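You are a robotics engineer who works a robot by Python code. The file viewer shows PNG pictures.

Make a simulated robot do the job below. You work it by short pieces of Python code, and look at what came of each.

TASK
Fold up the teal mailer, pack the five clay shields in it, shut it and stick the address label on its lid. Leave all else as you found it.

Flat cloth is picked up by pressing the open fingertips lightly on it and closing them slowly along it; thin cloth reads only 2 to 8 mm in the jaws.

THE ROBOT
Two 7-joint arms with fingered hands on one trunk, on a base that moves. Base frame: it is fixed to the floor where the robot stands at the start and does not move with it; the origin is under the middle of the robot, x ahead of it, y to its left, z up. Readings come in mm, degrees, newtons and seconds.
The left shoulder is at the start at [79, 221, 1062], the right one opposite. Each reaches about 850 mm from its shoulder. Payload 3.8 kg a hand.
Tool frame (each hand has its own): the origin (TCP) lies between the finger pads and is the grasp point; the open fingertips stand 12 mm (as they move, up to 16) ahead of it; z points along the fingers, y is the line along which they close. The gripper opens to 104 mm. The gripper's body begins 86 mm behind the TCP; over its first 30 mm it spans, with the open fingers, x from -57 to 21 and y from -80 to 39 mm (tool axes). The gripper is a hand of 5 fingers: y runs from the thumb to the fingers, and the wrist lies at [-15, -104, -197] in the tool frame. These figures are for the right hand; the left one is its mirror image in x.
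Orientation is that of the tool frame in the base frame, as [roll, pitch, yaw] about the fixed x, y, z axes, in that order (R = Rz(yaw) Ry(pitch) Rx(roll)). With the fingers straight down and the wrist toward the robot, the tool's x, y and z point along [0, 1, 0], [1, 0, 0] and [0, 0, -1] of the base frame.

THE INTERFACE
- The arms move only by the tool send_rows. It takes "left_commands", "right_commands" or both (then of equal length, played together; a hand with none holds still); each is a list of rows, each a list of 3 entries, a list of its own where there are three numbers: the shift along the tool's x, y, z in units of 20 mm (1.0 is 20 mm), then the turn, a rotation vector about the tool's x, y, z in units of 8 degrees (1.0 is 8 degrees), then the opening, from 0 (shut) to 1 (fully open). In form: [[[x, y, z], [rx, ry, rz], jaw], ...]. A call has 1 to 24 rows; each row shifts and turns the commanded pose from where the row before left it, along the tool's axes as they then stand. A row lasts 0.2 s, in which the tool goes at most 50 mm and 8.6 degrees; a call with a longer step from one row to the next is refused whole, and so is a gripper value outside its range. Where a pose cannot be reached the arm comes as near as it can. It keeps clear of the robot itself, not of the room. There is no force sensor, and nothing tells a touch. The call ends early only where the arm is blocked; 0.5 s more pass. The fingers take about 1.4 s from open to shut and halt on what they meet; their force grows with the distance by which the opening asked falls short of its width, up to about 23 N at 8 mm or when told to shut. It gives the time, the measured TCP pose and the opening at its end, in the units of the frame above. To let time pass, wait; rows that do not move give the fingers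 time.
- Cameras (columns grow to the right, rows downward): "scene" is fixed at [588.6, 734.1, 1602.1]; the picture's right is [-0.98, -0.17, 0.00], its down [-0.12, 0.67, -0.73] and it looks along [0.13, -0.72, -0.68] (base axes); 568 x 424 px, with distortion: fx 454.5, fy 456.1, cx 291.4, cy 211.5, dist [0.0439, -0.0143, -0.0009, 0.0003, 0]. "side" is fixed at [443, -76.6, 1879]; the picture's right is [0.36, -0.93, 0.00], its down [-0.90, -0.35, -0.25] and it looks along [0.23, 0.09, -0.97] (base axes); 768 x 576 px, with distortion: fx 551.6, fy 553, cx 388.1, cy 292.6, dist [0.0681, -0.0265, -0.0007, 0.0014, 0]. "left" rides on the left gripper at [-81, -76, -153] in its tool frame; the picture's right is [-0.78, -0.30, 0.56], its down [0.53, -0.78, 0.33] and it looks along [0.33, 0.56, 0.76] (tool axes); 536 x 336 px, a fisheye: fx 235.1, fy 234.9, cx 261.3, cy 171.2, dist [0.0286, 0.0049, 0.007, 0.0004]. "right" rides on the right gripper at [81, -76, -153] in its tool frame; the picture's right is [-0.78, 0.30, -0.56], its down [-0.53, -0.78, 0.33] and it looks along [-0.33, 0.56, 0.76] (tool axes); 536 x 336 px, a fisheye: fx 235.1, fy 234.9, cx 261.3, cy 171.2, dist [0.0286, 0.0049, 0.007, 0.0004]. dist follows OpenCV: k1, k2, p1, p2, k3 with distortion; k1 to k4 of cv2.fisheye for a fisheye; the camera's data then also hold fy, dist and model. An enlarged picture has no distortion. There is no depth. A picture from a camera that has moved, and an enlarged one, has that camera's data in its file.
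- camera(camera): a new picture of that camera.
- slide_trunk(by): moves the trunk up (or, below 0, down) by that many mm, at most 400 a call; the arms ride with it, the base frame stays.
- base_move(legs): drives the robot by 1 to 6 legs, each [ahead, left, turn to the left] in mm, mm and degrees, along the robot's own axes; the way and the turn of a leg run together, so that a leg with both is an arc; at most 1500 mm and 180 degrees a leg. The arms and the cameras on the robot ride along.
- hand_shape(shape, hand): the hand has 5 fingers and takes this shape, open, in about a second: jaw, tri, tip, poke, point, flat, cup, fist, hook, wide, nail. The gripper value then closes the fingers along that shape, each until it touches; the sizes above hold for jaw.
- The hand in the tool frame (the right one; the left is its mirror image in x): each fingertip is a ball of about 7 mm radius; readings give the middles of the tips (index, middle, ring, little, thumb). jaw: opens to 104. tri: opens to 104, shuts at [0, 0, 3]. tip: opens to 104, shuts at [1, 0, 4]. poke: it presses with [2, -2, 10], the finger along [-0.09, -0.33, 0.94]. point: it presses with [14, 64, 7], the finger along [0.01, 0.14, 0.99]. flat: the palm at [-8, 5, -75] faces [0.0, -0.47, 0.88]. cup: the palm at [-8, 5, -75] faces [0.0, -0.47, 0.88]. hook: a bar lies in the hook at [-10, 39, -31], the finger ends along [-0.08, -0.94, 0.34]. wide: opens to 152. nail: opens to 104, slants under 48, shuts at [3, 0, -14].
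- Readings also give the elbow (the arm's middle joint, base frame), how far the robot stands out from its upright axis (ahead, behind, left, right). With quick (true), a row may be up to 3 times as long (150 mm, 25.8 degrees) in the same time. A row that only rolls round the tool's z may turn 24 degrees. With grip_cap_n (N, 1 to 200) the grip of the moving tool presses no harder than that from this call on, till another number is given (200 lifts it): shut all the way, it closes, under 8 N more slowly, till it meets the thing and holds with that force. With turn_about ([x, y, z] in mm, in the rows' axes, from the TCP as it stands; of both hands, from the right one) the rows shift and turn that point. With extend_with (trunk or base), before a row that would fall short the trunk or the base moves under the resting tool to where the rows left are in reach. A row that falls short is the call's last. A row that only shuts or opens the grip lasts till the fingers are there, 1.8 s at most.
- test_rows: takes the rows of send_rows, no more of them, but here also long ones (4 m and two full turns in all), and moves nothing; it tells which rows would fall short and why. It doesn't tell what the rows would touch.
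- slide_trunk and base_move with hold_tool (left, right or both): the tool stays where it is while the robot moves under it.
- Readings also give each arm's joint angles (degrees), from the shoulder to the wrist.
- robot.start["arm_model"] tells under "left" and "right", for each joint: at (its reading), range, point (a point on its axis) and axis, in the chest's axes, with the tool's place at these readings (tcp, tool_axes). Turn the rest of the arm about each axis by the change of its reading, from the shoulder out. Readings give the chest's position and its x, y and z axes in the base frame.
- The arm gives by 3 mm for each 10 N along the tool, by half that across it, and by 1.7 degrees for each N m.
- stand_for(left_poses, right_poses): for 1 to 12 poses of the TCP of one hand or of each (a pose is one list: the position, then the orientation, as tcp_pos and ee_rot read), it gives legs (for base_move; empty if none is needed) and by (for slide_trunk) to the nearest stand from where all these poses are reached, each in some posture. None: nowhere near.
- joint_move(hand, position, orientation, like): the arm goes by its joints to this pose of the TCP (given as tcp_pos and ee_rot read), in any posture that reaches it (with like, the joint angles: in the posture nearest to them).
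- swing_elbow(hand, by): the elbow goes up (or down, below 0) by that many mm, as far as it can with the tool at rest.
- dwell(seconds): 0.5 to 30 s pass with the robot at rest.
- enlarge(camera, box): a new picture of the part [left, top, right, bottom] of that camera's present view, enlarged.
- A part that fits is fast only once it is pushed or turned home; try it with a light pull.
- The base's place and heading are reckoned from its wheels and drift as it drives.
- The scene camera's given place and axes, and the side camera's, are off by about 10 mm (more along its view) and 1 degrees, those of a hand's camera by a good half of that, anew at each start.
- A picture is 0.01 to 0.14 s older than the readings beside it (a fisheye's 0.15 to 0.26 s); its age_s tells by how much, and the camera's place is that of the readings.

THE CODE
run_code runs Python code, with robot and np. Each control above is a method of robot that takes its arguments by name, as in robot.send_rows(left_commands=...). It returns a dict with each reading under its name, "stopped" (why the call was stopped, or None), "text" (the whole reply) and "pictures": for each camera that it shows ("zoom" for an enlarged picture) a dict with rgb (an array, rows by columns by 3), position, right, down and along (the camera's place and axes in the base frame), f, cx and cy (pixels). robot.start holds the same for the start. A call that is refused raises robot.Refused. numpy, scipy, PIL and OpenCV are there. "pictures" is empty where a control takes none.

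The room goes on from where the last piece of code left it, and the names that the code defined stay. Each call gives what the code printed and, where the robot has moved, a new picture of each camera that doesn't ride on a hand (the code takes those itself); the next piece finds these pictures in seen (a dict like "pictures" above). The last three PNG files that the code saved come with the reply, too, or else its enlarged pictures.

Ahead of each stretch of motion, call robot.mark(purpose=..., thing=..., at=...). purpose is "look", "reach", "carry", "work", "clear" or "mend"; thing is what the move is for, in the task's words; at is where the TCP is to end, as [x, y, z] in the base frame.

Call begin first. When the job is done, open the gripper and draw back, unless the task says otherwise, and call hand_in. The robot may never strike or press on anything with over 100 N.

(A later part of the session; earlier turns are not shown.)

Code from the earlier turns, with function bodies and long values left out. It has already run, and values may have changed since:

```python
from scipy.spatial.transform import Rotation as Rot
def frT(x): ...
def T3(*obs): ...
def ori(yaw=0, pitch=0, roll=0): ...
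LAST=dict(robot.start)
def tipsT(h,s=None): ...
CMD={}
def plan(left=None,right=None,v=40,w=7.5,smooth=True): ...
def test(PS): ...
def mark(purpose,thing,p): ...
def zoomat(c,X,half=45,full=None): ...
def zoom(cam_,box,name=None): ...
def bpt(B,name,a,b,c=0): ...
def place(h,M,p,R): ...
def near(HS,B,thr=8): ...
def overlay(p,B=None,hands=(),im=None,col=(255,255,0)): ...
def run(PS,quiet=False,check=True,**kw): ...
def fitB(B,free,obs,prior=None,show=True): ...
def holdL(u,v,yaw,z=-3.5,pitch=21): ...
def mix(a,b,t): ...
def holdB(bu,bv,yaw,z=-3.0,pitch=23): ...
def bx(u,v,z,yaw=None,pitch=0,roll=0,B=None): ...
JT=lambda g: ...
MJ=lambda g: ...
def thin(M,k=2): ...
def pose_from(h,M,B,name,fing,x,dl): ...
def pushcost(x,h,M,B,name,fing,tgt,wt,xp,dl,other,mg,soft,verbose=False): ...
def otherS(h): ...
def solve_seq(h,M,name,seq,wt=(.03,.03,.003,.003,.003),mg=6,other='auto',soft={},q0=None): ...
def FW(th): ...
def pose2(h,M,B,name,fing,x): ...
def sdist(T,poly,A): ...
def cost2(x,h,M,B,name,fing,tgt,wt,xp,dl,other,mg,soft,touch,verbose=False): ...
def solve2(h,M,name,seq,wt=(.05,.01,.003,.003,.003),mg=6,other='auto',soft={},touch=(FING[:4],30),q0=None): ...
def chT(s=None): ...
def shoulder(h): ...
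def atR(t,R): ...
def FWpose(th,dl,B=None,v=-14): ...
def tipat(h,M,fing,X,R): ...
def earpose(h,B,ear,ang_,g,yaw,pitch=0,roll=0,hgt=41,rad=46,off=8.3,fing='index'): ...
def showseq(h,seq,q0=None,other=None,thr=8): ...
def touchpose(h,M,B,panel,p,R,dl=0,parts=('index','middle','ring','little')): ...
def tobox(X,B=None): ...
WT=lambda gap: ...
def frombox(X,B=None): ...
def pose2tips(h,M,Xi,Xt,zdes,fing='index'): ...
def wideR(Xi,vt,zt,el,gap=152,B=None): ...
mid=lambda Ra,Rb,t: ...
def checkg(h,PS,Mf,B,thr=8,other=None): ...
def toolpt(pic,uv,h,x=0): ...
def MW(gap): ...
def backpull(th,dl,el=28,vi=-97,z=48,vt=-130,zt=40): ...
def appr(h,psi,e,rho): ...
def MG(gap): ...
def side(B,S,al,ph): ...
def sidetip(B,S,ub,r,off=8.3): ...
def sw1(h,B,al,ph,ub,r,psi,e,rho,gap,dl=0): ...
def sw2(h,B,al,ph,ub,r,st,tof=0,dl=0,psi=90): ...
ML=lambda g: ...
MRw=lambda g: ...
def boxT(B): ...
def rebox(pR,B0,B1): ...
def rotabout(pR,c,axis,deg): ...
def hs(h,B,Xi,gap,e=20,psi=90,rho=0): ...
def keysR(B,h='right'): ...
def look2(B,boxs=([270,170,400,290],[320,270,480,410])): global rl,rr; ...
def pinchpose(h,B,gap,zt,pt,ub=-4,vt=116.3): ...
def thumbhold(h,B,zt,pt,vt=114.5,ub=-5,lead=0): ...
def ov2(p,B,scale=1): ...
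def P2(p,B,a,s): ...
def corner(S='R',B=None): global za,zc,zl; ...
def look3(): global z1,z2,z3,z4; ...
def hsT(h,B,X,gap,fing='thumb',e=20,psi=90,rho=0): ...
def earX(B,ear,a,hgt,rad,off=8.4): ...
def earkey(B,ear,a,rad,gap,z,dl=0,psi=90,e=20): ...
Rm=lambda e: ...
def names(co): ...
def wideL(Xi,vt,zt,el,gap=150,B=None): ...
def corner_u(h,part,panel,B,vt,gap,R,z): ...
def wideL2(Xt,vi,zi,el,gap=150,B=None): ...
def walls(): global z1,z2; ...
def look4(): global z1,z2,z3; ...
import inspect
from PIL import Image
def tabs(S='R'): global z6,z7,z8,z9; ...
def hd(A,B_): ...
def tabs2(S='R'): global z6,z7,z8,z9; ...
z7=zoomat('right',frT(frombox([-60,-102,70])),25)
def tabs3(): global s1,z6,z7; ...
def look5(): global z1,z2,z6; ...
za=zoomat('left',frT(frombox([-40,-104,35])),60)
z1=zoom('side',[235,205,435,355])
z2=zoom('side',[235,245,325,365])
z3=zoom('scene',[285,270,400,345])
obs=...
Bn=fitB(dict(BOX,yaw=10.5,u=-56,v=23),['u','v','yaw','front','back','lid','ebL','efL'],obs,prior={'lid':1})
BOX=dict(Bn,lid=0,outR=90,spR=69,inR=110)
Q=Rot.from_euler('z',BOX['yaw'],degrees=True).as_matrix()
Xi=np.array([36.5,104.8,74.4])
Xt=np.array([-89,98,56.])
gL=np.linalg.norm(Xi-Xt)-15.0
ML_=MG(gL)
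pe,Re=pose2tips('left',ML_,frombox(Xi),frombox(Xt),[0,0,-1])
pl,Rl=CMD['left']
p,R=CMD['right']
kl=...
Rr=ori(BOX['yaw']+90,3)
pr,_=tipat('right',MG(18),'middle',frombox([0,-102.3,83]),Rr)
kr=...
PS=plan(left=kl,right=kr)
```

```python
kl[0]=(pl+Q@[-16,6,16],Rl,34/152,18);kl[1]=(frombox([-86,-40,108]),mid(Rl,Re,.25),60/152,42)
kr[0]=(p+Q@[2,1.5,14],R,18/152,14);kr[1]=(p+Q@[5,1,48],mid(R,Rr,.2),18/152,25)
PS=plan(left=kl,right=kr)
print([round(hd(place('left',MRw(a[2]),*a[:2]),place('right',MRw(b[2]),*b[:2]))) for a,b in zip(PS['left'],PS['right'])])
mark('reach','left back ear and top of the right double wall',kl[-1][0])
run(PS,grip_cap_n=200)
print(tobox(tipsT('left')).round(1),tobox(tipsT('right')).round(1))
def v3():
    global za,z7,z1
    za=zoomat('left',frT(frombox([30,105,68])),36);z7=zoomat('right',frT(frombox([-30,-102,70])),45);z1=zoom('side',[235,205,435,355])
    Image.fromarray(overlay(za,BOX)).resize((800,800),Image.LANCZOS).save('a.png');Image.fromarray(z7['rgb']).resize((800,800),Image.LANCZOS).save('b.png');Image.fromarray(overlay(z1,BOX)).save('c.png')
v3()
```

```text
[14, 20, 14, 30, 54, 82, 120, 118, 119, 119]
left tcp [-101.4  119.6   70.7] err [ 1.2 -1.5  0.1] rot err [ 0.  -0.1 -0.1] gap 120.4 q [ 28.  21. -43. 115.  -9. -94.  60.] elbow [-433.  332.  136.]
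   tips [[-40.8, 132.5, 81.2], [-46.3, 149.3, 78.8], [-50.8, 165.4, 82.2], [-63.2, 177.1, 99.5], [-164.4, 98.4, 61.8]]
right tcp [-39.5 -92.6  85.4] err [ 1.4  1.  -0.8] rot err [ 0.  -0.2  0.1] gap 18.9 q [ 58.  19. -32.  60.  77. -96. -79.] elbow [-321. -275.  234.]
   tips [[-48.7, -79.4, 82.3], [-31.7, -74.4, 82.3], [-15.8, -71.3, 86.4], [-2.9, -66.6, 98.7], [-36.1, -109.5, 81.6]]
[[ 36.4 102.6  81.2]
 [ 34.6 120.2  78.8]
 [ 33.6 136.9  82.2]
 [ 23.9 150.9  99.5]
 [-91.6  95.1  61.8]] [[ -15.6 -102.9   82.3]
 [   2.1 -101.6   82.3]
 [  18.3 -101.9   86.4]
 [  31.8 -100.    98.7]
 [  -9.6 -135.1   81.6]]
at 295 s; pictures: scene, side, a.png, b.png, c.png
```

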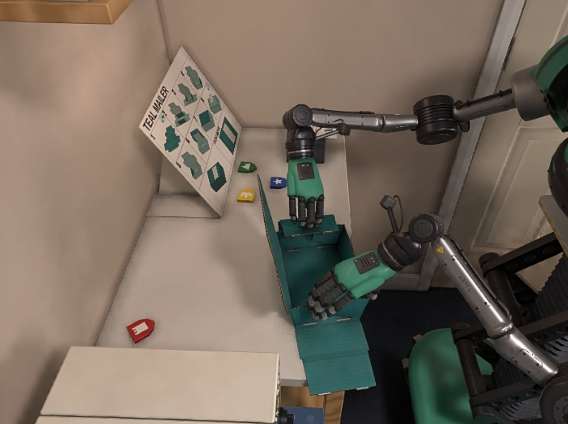

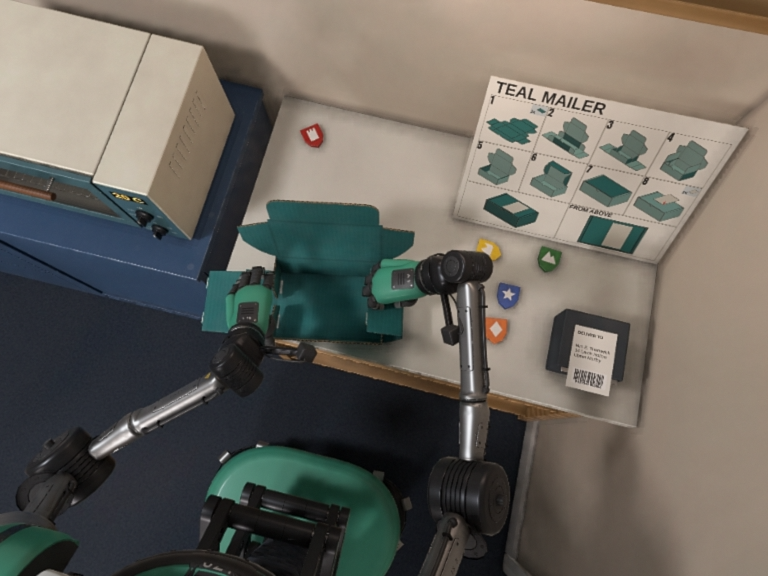

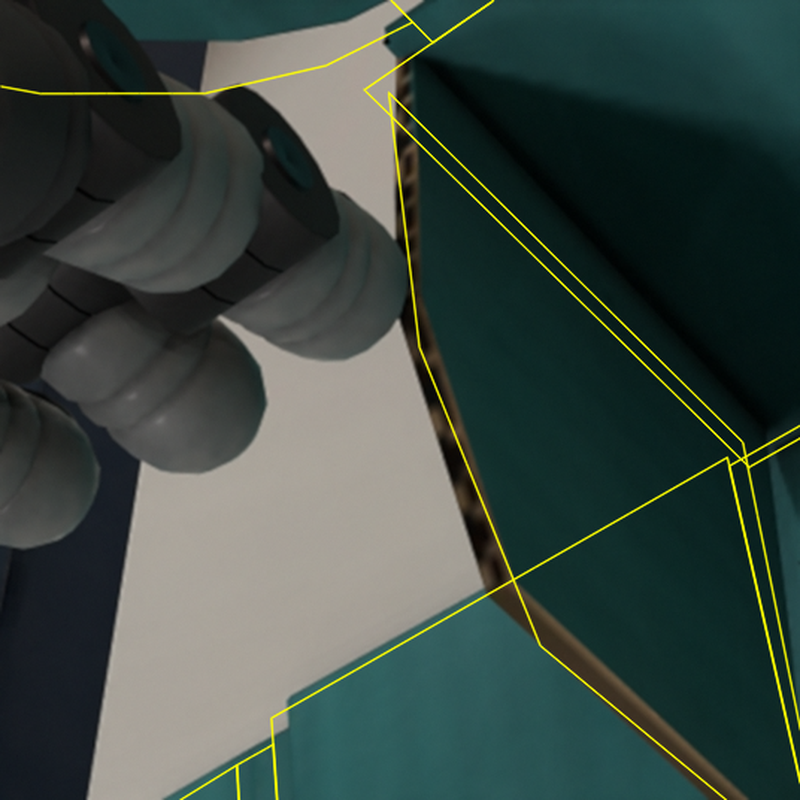

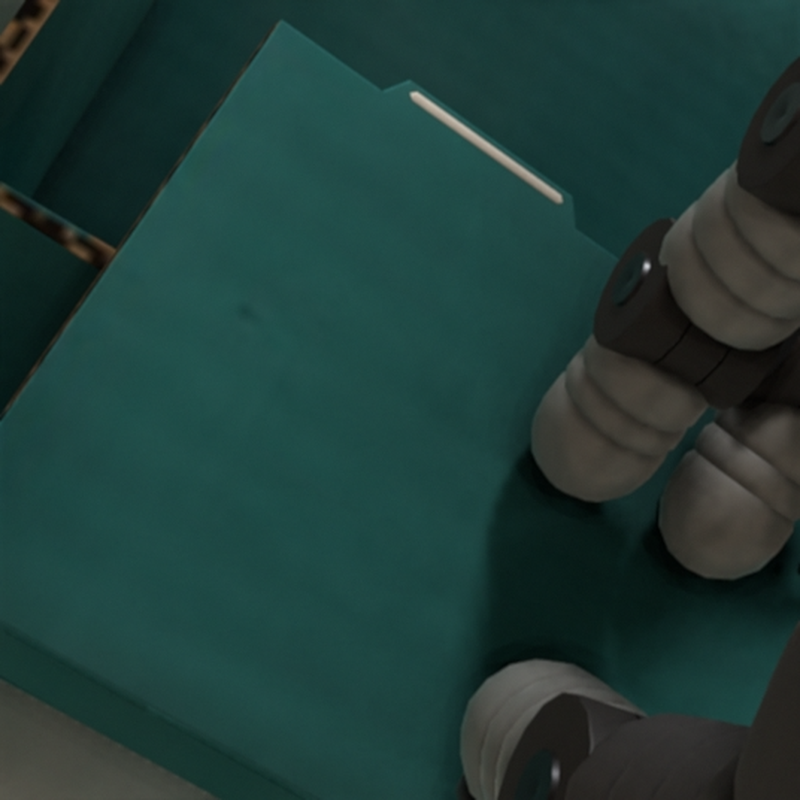

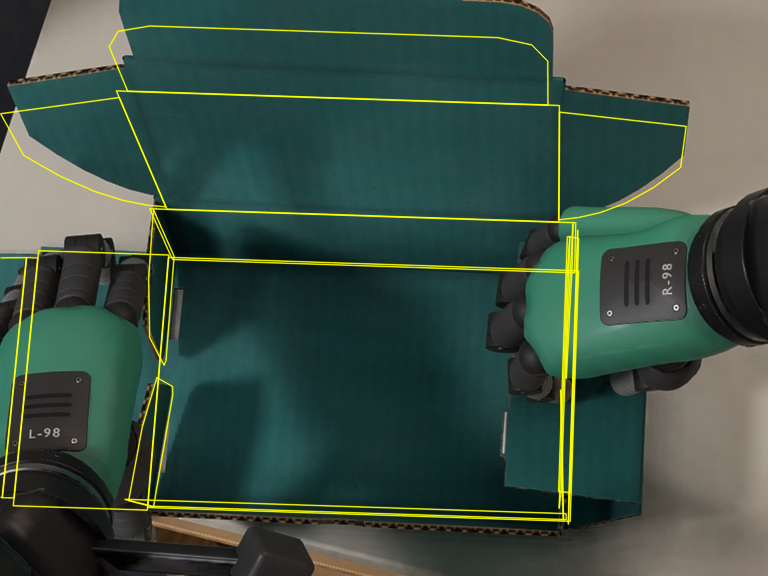

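```python
z1=zoom('side',[245,205,445,355]);z2=zoom('side',[350,265,440,355]);z3=zoom('scene',[265,195,375,277]);z4=zoom('scene',[270,270,385,345])
Image.fromarray(z1['rgb']).save('a.png');Image.fromarray(z3['rgb']).resize((1136,842),Image.LANCZOS).save('b.png');Image.fromarray(z4['rgb']).resize((1136,842),Image.LANCZOS).save('c.png');print(LAST['left_fingertips'],LAST['right_fingertips'])
```

```text
[[-6.4, 62.5, -0.7], [11.3, 62.1, 1.6], [28.0, 63.3, -1.8], [42.8, 57.9, -20.3], [-0.9, -67.1, -1.6]] [[6.2, 14.7, 3.9], [-11.5, 16.0, 4.0], [-27.7, 15.9, -0.1], [-41.3, 18.4, -12.2], [0.2, -17.4, 2.9]]
at 295 s; pictures: a.png, b.png, c.png
```

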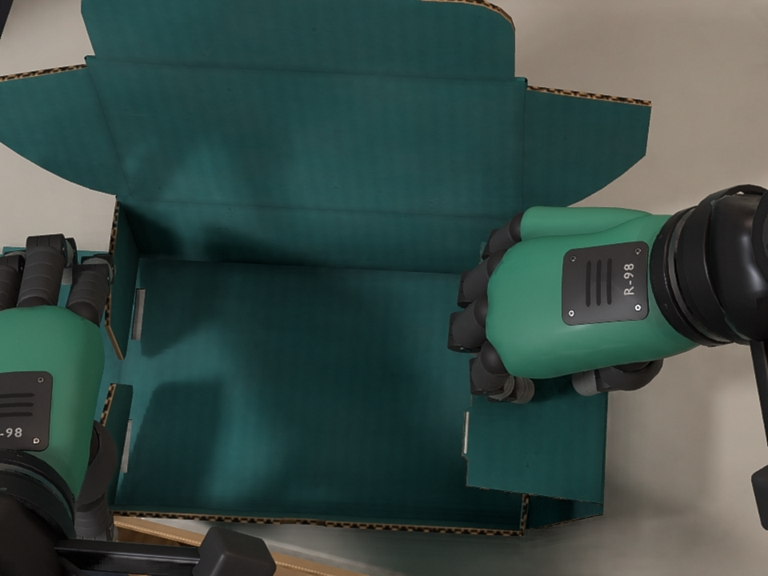

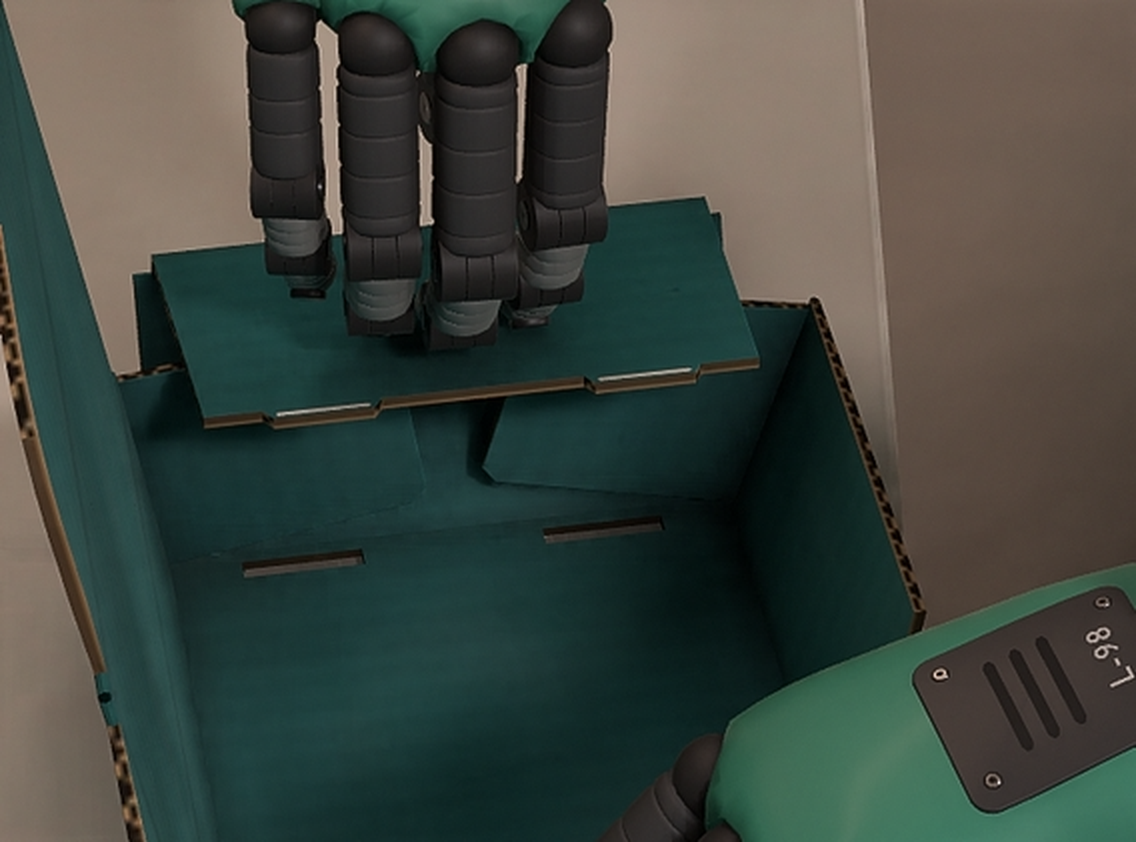

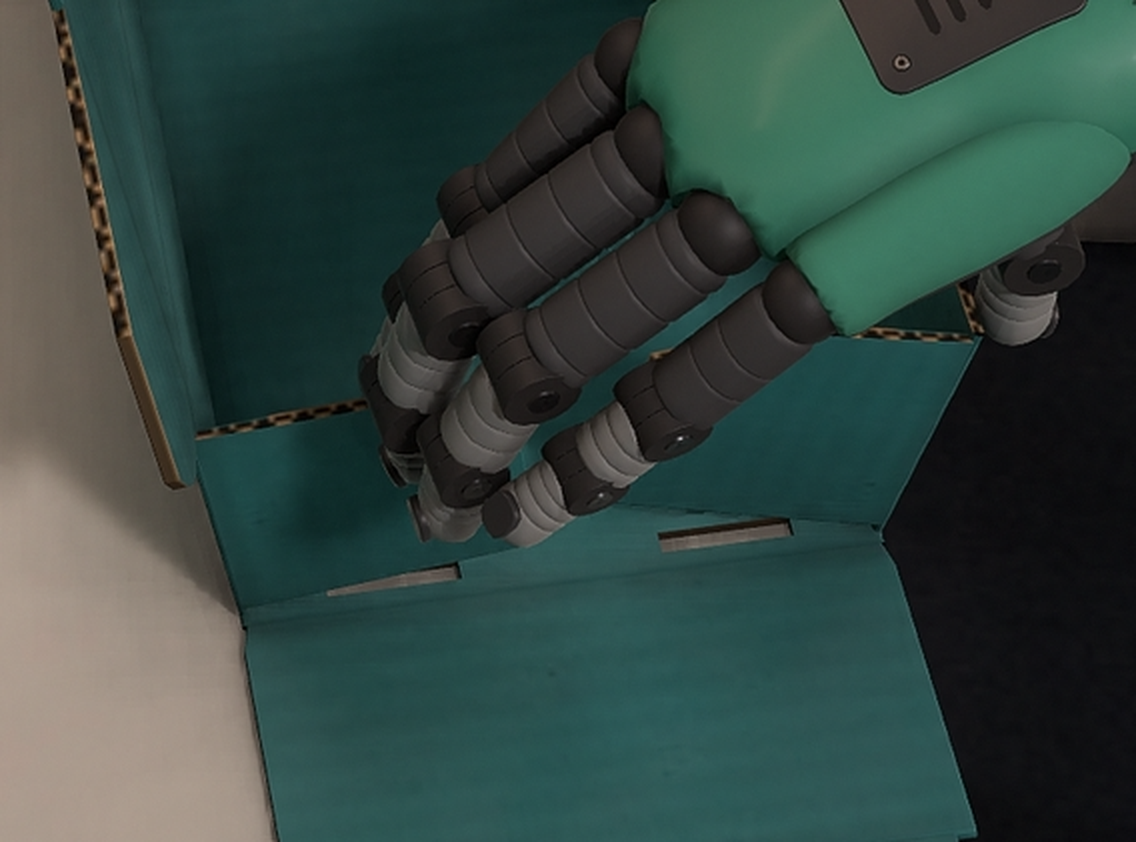

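```python
obs=[(z1,'front',-133.2,-106,523,533),(z1,'outR',-68,-176.5,602,515),(z1,'inR',-64,-182.5,600,501),(z1,'inR',-61,-247.5,467,485),(z1,'tuck',263.5,92.5,95,59),(z1,'lid',263.5,-97.5,526,80),(z1,'back',133.5,106,118,200),
 (z3,'inR',-61,-247.5,379,181),(z3,'inR',61,-247.5,102,210),(z3,'inR',-64,-182.5,352.5,100),(z3,'inR',64,-182.5,76.5,128.5),(z3,'outR',68,-176.5,67,138),(z3,'front',-133.2,-106,407.5,150),
 (z4,'front',-133.2,106,490,168),(z4,'base',-66.7,108,441,270),(z4,'base',66.7,108,122.5,314),(z4,'outL',-68,176.5,488,418)]
Bn=fitB(dict(BOX,outR=62,spR=50,inR=68,front=77,back=79),['u','v','yaw','front','back','lid','outR','spR','inR'],obs,prior={'lid':1})
BOX=dict(Bn,lid=0);Q=Rot.from_euler('z',BOX['yaw'],degrees=True).as_matrix()
Image.fromarray(overlay(z1,BOX)).save('a.png');Image.fromarray(overlay(z3,BOX)).resize((1136,842),Image.LANCZOS).save('b.png')
za=zoomat('left',frT(frombox([35,105,68])),36);Image.fromarray(overlay(za,BOX)).resize((800,800),Image.LANCZOS).save('c.png')
print(tobox(tipsT('left')).round(1),tobox(tipsT('right')).round(1),tobox(bpt(BOX,'ebL',129.5,142)));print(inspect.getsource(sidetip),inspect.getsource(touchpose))
```

```text
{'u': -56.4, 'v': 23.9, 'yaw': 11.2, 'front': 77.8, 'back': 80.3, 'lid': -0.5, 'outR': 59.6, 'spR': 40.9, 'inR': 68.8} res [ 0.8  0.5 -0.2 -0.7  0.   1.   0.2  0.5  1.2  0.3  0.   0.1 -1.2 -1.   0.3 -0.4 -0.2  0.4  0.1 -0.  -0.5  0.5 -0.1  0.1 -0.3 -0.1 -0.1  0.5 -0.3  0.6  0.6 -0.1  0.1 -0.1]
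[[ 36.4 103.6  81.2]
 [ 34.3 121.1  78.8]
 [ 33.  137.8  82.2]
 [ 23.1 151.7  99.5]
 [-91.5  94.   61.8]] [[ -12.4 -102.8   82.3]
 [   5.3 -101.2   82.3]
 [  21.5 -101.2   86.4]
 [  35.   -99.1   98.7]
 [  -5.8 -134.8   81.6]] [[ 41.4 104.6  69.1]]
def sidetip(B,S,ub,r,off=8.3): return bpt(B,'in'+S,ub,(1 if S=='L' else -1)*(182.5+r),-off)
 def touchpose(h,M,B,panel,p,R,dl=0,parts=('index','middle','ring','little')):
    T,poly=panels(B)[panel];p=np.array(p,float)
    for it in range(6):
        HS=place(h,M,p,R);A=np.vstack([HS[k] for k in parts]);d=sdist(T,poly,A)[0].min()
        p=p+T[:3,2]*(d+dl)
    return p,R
at 295 s; pictures: a.png, b.png, c.png
```

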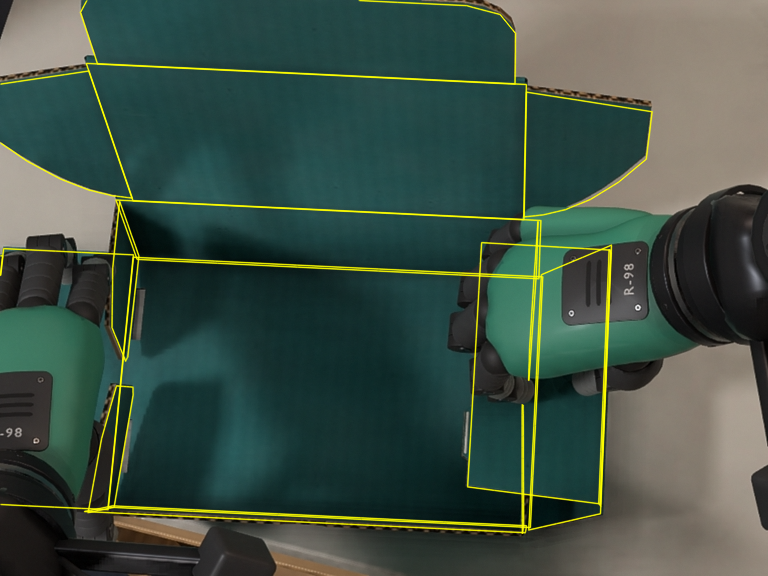

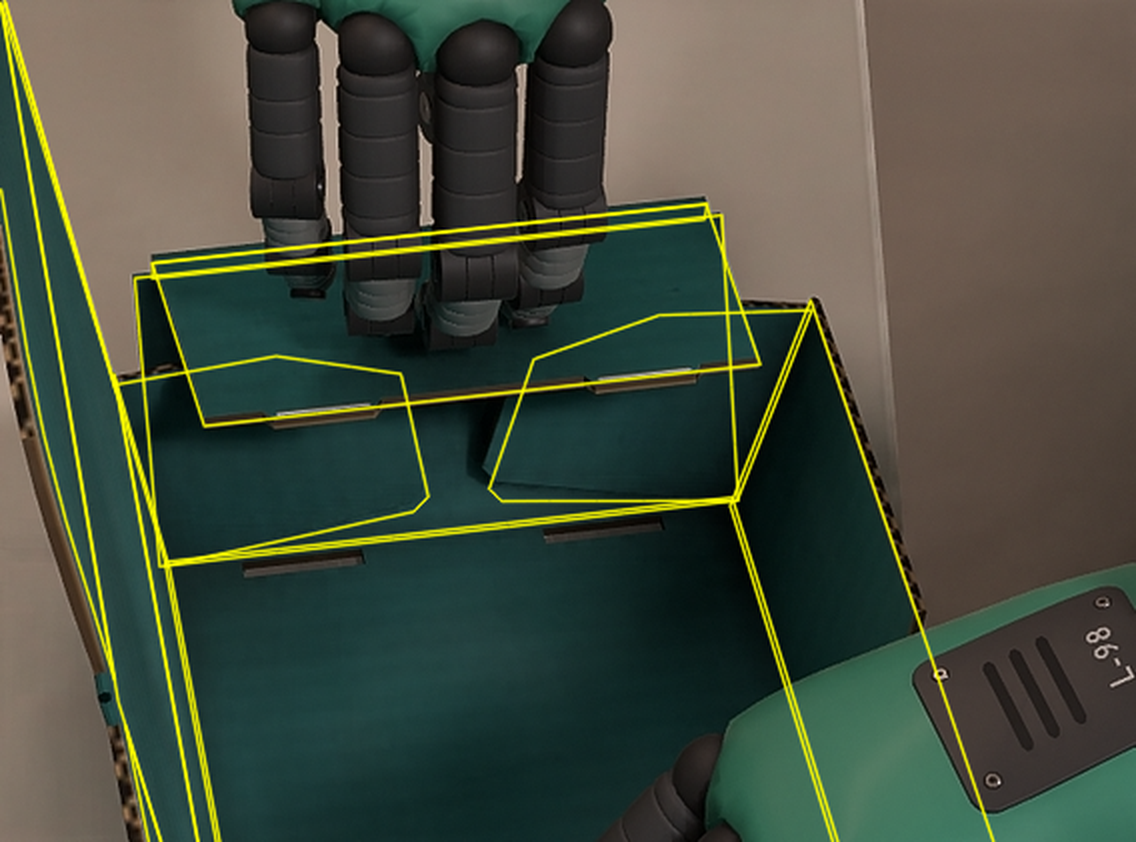

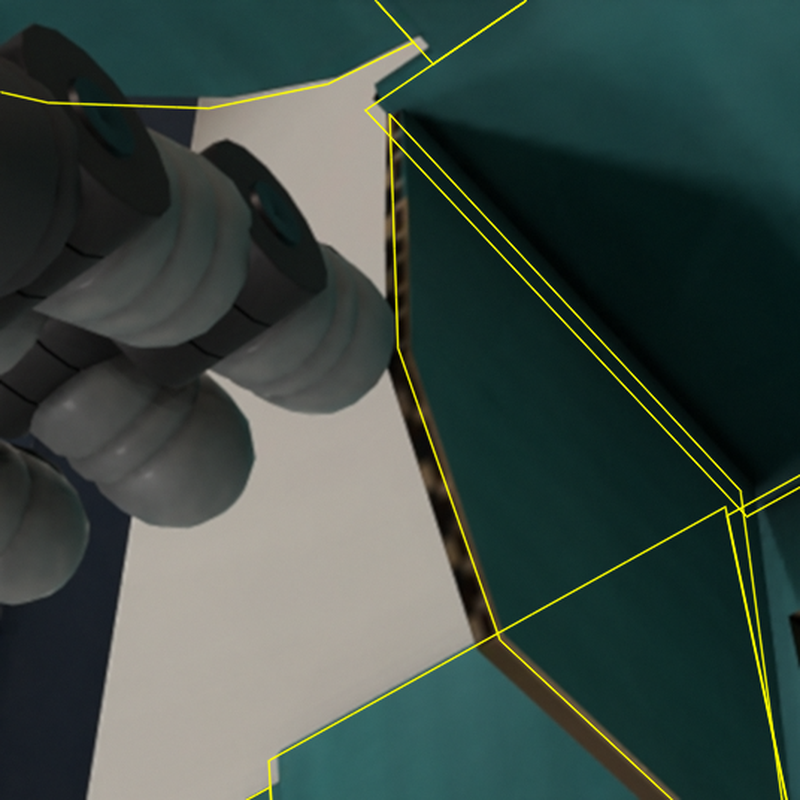

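```python
def fpose(h,B,F,pt,gap,psi=90,roll=0,fing='index'):
    s=1 if h=='right' else -1
    R=ori(B['yaw']+s*psi,pt,roll);return tipat(h,MG(gap),fing,frombox(F,B),R)
pl,Rl=CMD['left'];p,R=CMD['right']
F0=np.array([-11,-101,83.2])
kr=[(*fpose('right',BOX,F0+[0,0,1],5,44),44/152,14),(*fpose('right',BOX,F0+[0,0,1],20,54),54/152,14),(*fpose('right',BOX,F0+[0,0,.5],39,48),48/152,14)]
kl=[(pl+Q@[2,1.2,-2],Rl,120/152,3),(pl+Q@[2.2,1.5,-9],Rl,120/152,4),(pl+Q@[2.2,1.5,-10],Rl,110/152,.5),(pl+Q@[2.2,1.5,-10.5],Rl,101/152,.25)]
PS=plan(left=kl,right=kr)
for (a,b) in zip(PS['left'],PS['right']):
    HL_=place('left',MRw(a[2]),*a[:2]);HR_=place('right',MRw(b[2]),*b[:2])
    print(round(a[2]*152),tobox(HL_['index'][-1,:3]).round(1),tobox(HL_['thumb'][-1,:3]).round(1),'|',round(b[2]*152),tobox(HR_['thumb'][-1,:3]).round(1),near(HR_,BOX,4))
test(PS)
```

```text
117 [[ 39.9 106.8  79. ]] [[-90.1  97.5  59.8]] | 28 [[  -5.9 -146.3   81.8]] {'middle/inR': 1.7, 'index/inR': 1.8}
120 [[ 42.1 107.5  77.3]] [[-91.4  97.9  57.4]] | 44 [[  -5.  -160.3   79.8]] {'middle/inR': 2.1, 'index/inR': 2.3}
120 [[ 42.2 107.7  72.9]] [[-91.3  98.   53. ]] | 49 [[  -5.  -163.9   73. ]] {'middle/inR': 2.5, 'index/inR': 2.8}
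117 [[ 40.6 107.5  70.5]] [[-89.4  98.2  51.3]] | 53 [[  -5.  -166.    64.5]] {'middle/inR': 1.8, 'index/inR': 2.0}
112 [[ 38.5 107.2  68.4]] [[-86.8  98.5  50.1]] | 53 [[  -5.  -164.3   57.7]] {'middle/inR': 1.9, 'index/inR': 2.2}
107 [[ 36.4 107.   66.8]] [[-84.5  98.7  49.2]] | 51 [[  -5.  -159.9   52. ]] {'middle/inR': 1.9, 'index/inR': 2.1}
103 [[ 34.4 106.8  65.8]] [[-82.3  98.9  49. ]] | 49 [[  -5.  -153.9   47. ]] {'middle/inR': 1.6, 'index/inR': 1.8}
101 [[ 33.4 106.7  65.6]] [[-81.3  99.1  49. ]] | 48 [[  -5.  -150.7   45. ]] {'middle/inR': 1.4, 'index/inR': 1.6}
left 8 rows: every row is in reach
left fingertips at the last pose, as now bent (base frame): [[644.0, 219.0, 871.0], [638.0, 235.0, 869.0], [630.0, 250.0, 873.0], [617.0, 261.0, 889.0], [527.0, 171.0, 854.0]]
right 8 rows: every row is in reach
right fingertips at the last pose, as now bent (base frame): [[666.0, -4.0, 873.0], [682.0, 2.0, 873.0], [699.0, 5.0, 876.0], [714.0, 3.0, 887.0], [680.0, -27.0, 853.0]]
at 295 s; pictures: scene, side
```

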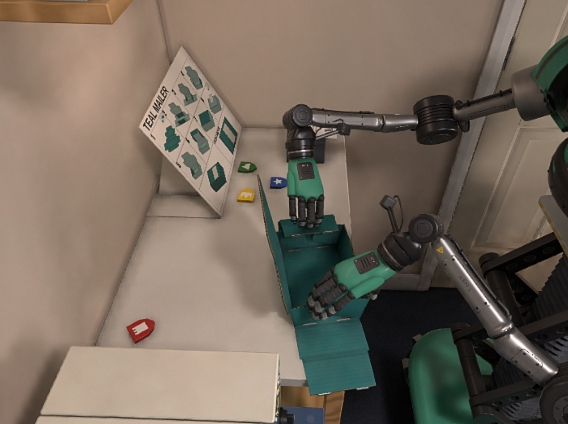

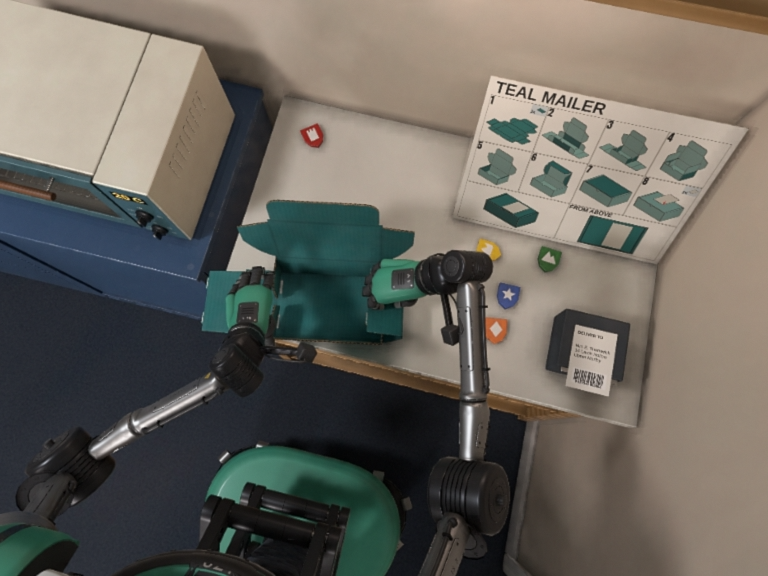

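```python
kl=[(a+Q@[0,-1.2,0],b,c,d) for a,b,c,d in kl]
PS=plan(left=kl,right=kr);PS={h:v+[v[-1]]*2 for h,v in PS.items()}
mark('mend','long walls and right side wall of the mailer',kr[-1][0])
run(PS)
def v4():
    global za,z7,z1
    print(tobox(tipsT('left')).round(1)[[0,4]],tobox(tipsT('right')).round(1))
    za=zoomat('left',frT(frombox([30,105,66])),36);z7=zoomat('right',frT(frombox([-45,-102,60])),55);z1=zoom('side',[245,205,445,355])
    Image.fromarray(overlay(za,BOX)).resize((700,700),Image.LANCZOS).save('a.png');Image.fromarray(z7['rgb']).resize((800,800),Image.LANCZOS).save('b.png');Image.fromarray(overlay(z1,BOX)).save('c.png')
BOX=dict(BOX,front=88.5,back=89);v4()
```

```text
left tcp [-98.  123.4  60.3] err [2.5 1.6 0.2] rot err [ 0.  -0.1  0. ] gap 97.7 q [ 28.  22. -44. 114.  -9. -92.  61.] elbow [-436.  335.  138.]
   tips [[-46.9, 134.3, 63.0], [-47.1, 151.5, 65.5], [-51.8, 167.4, 69.3], [-62.6, 179.4, 86.2], [-151.7, 106.2, 49.9]]
right tcp [ -37.4 -103.6   69.1] err [-0.7 -1.4  2. ] rot err [-2.7 -0.6 -0.1] gap 48.4 q [  71.   11.  -21.    7.   92. -103. -113.] elbow [-282. -241.  292.]
   tips [[-49.0, -77.4, 83.5], [-32.1, -73.3, 85.1], [-14.8, -73.1, 87.9], [1.7, -75.4, 98.7], [-32.9, -127.1, 47.5]]
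[[ 30.7 106.5  63. ]
 [-77.5  99.2  49.9]] [[ -12.3 -100.7   83.5]
 [   5.1 -100.    85.1]
 [  22.1 -103.1   87.9]
 [  37.8 -108.6   98.7]
 [  -6.1 -152.7   47.5]]
at 299 s; pictures: scene, side, a.png, b.png, c.png
```

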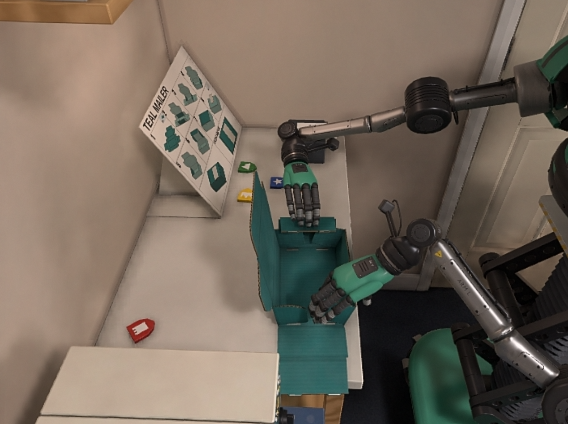

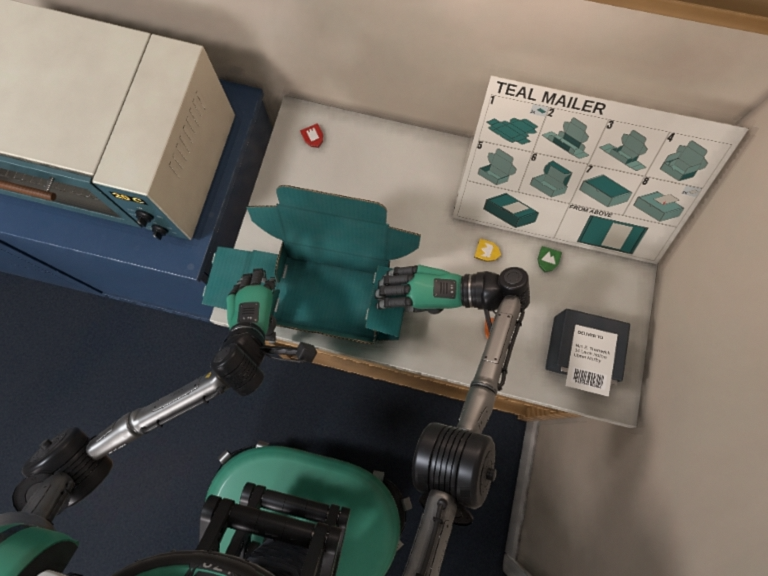

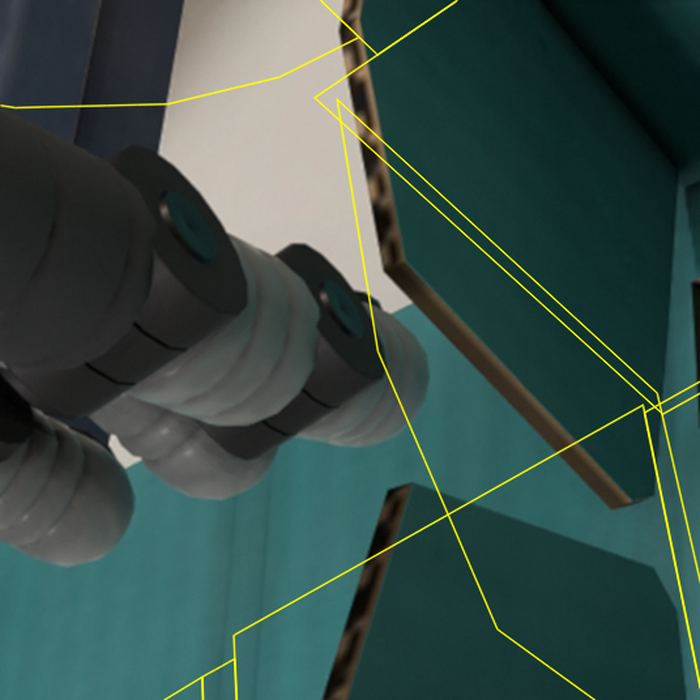

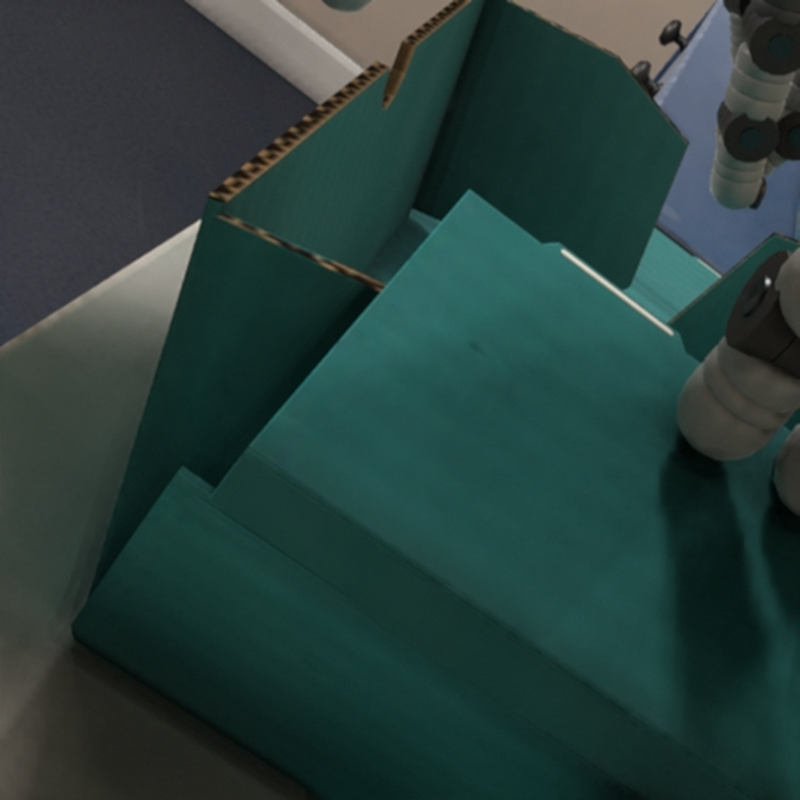

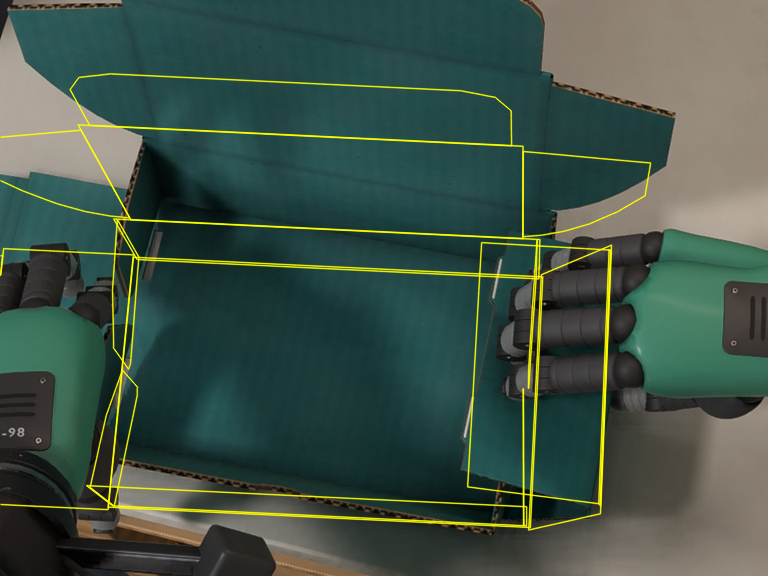

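```python
z1=zoom('side',[245,190,445,350]);z3=zoom('scene',[255,195,375,285]);z4=zoom('scene',[255,270,385,366])
Image.fromarray(z1['rgb']).save('a.png');Image.fromarray(z3['rgb']).resize((1136,842),Image.LANCZOS).save('b.png');Image.fromarray(z4['rgb']).resize((1136,842),Image.LANCZOS).save('c.png')
```

```text
at 299 s; pictures: a.png, b.png, c.png
```

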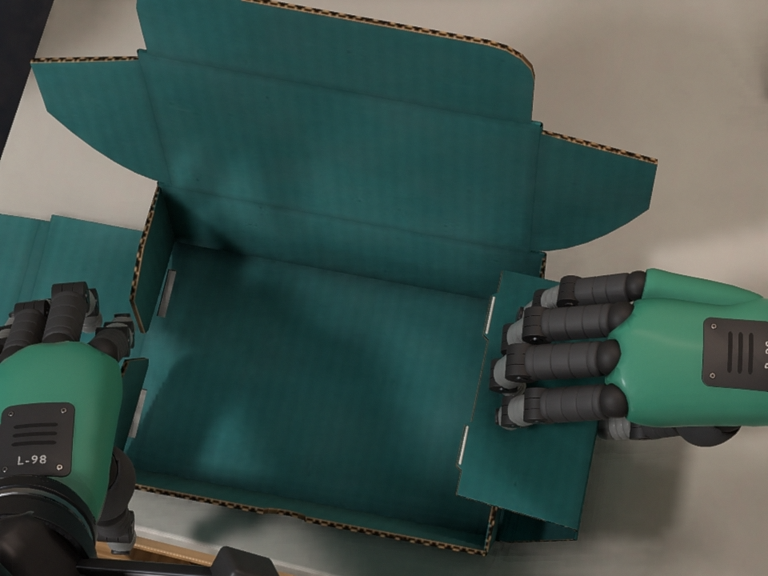

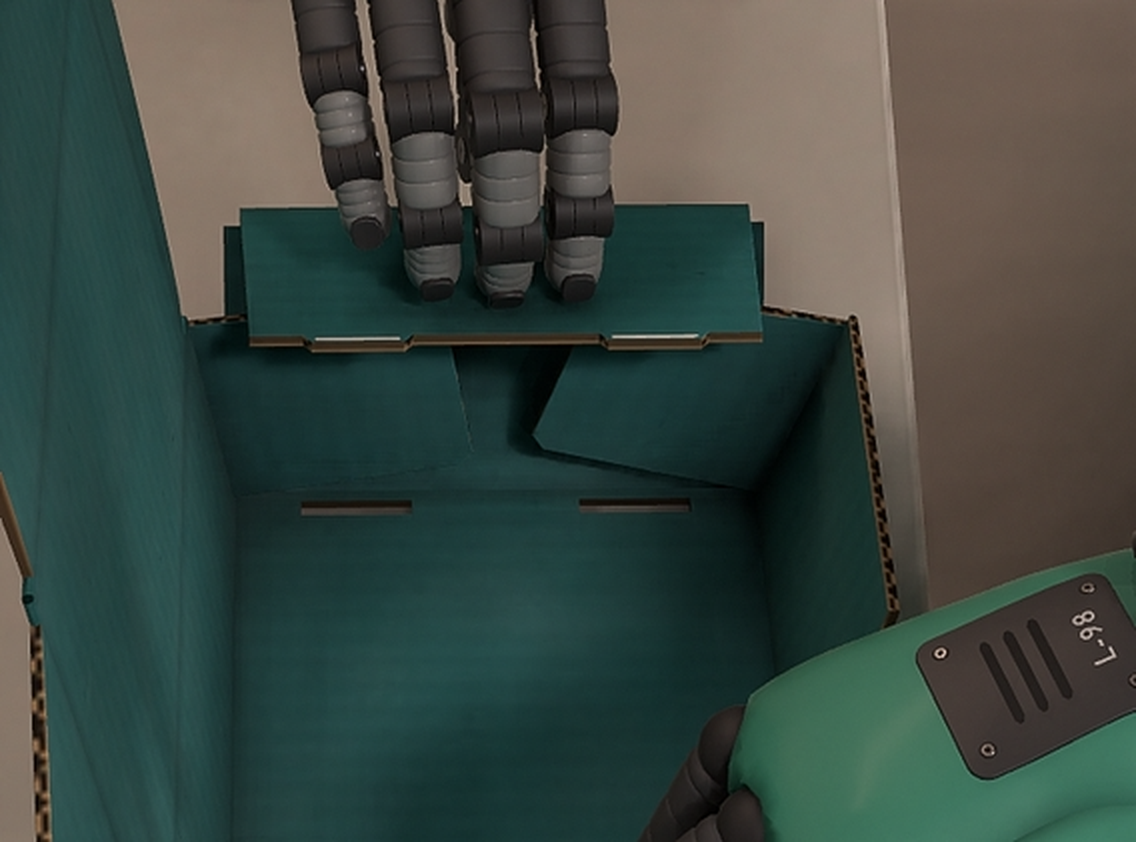

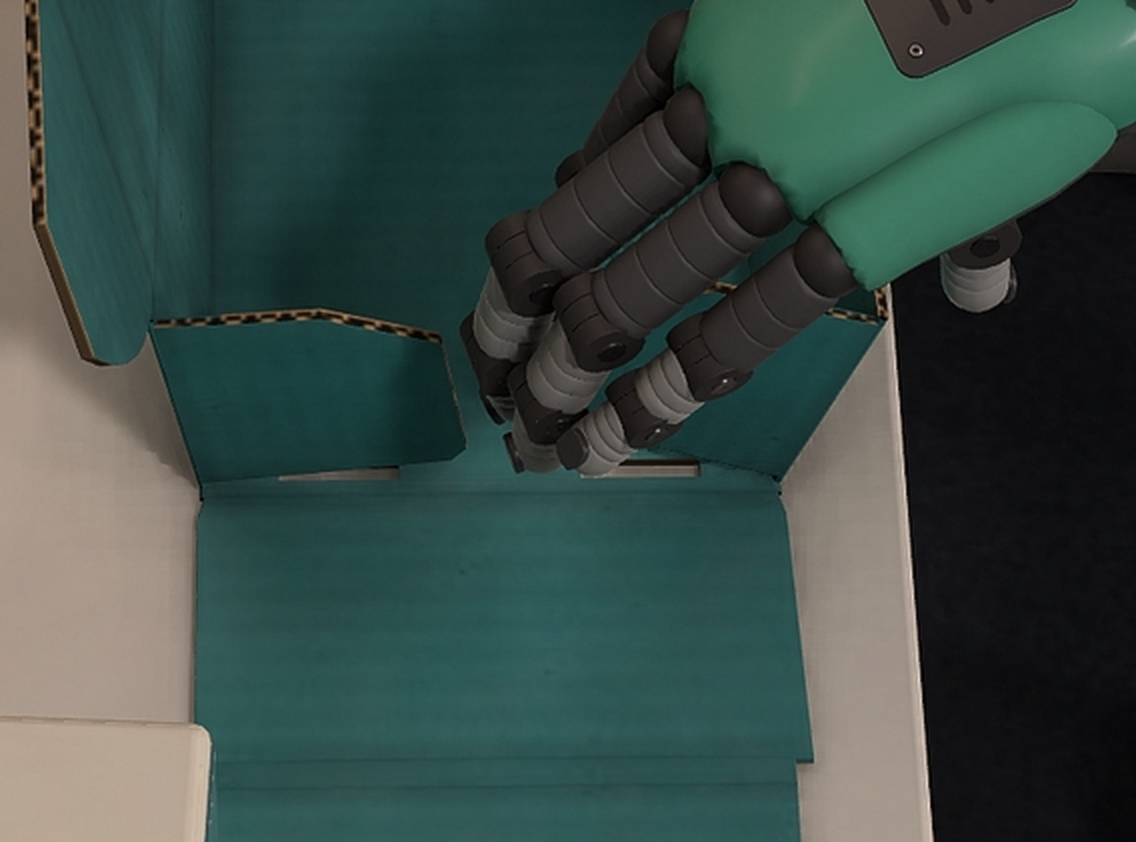

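```python
obs=[(z1,'front',-133.2,-106,484,552),(z1,'outR',-68,-176.5,578,540),(z1,'inR',-61,-247.5,457,493),(z1,'inR',61,-247.5,503,271),(z1,'tuck',263.5,92.5,146,52),(z1,'lid',263.5,-97.5,541,125),(z1,'back',133.5,106,159,182),(z1,'back',133.5,-106,544,253),(z1,'outL',68,176.5,52,216),(z1,'ebL',115.5,168,133,299),
 (z3,'inR',-61,-247.5,381,167),(z3,'inR',61,-247.5,124.5,169.5),(z3,'inR',-64,-182.5,374.5,103),(z3,'inR',64,-182.5,120,105),(z3,'outR',68,-176.5,112.5,114),(z3,'front',-133.2,-106,427,158.5),
 (z4,'front',-133.2,106,443.5,161),(z4,'base',-66.7,108,390,246.5),(z4,'base',66.7,108,100.5,249.5),(z4,'outL',-68,176.5,407,380.5),(z4,'ebL',129.5,142,160,157),(z4,'ebL',115.5,168,220,169),(z4,'back',133.5,106,76,163)]
Bn=fitB(dict(BOX,u=-42,v=22,yaw=2,front=74,back=80),['u','v','yaw','front','back','lid','outR','spR','inR','ebL'],obs,prior={'lid':1})
BOX=dict(Bn,lid=0);Q=Rot.from_euler('z',BOX['yaw'],degrees=True).as_matrix()
Image.fromarray(overlay(z1,BOX)).save('a.png');Image.fromarray(overlay(z4,BOX)).resize((1136,842),Image.LANCZOS).save('b.png')
print(tobox(tipsT('left')).round(1),tobox(tipsT('right')).round(1),tobox(bpt(BOX,'ebL',129.5,142)),tobox(bpt(BOX,'efL',-129.5,142)),tobox(bpt(BOX,'front',-133.2,100)));print([bpt(BOX,'inL',a,250).round() for a in (-61,61)])
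```

```text
{'u': -38.6, 'v': 29.2, 'yaw': 3.2, 'front': 73.5, 'back': 80.4, 'lid': -0.0, 'outR': 52.8, 'spR': 43.0, 'inR': 68.2, 'ebL': 90.6} res [ 1.8  1.2 -0.8 -0.3  0.6  1.2  0.3 -0.5  1.1  0.7  0.1 -0.3 -1.2  0.4  1.2  0.5 -0.3  0.1 -0.   1.   0.1  0.1  0.   0.1  0.   0.4 -0.1  0.6 -0.3 -0.  -0.3  0.3 -0.5  0.4 -0.4  0.1  0.9  0.3  0.1
  0.4 -1.4  0.3 -0.2 -0.  -0.8  0. ]
[[  -2.5  105.5   63. ]
 [  -1.7  122.6   65.5]
 [  -5.5  138.7   69.3]
 [ -15.6  151.4   86.2]
 [-108.6   83.2   49.9]] [[ -16.3 -105.8   83.5]
 [   0.8 -102.7   85.1]
 [  18.  -103.4   87.9]
 [  34.4 -106.6   98.7]
 [  -3.  -156.4   47.5]] [[ 41.2 105.1  69. ]] [[-49.8 101.4  71.5]] [[-85.6 100.   64.8]]
[array([-113.,  275.,    1.]), array([  8., 282.,   1.])]
at 299 s; pictures: a.png, b.png
```

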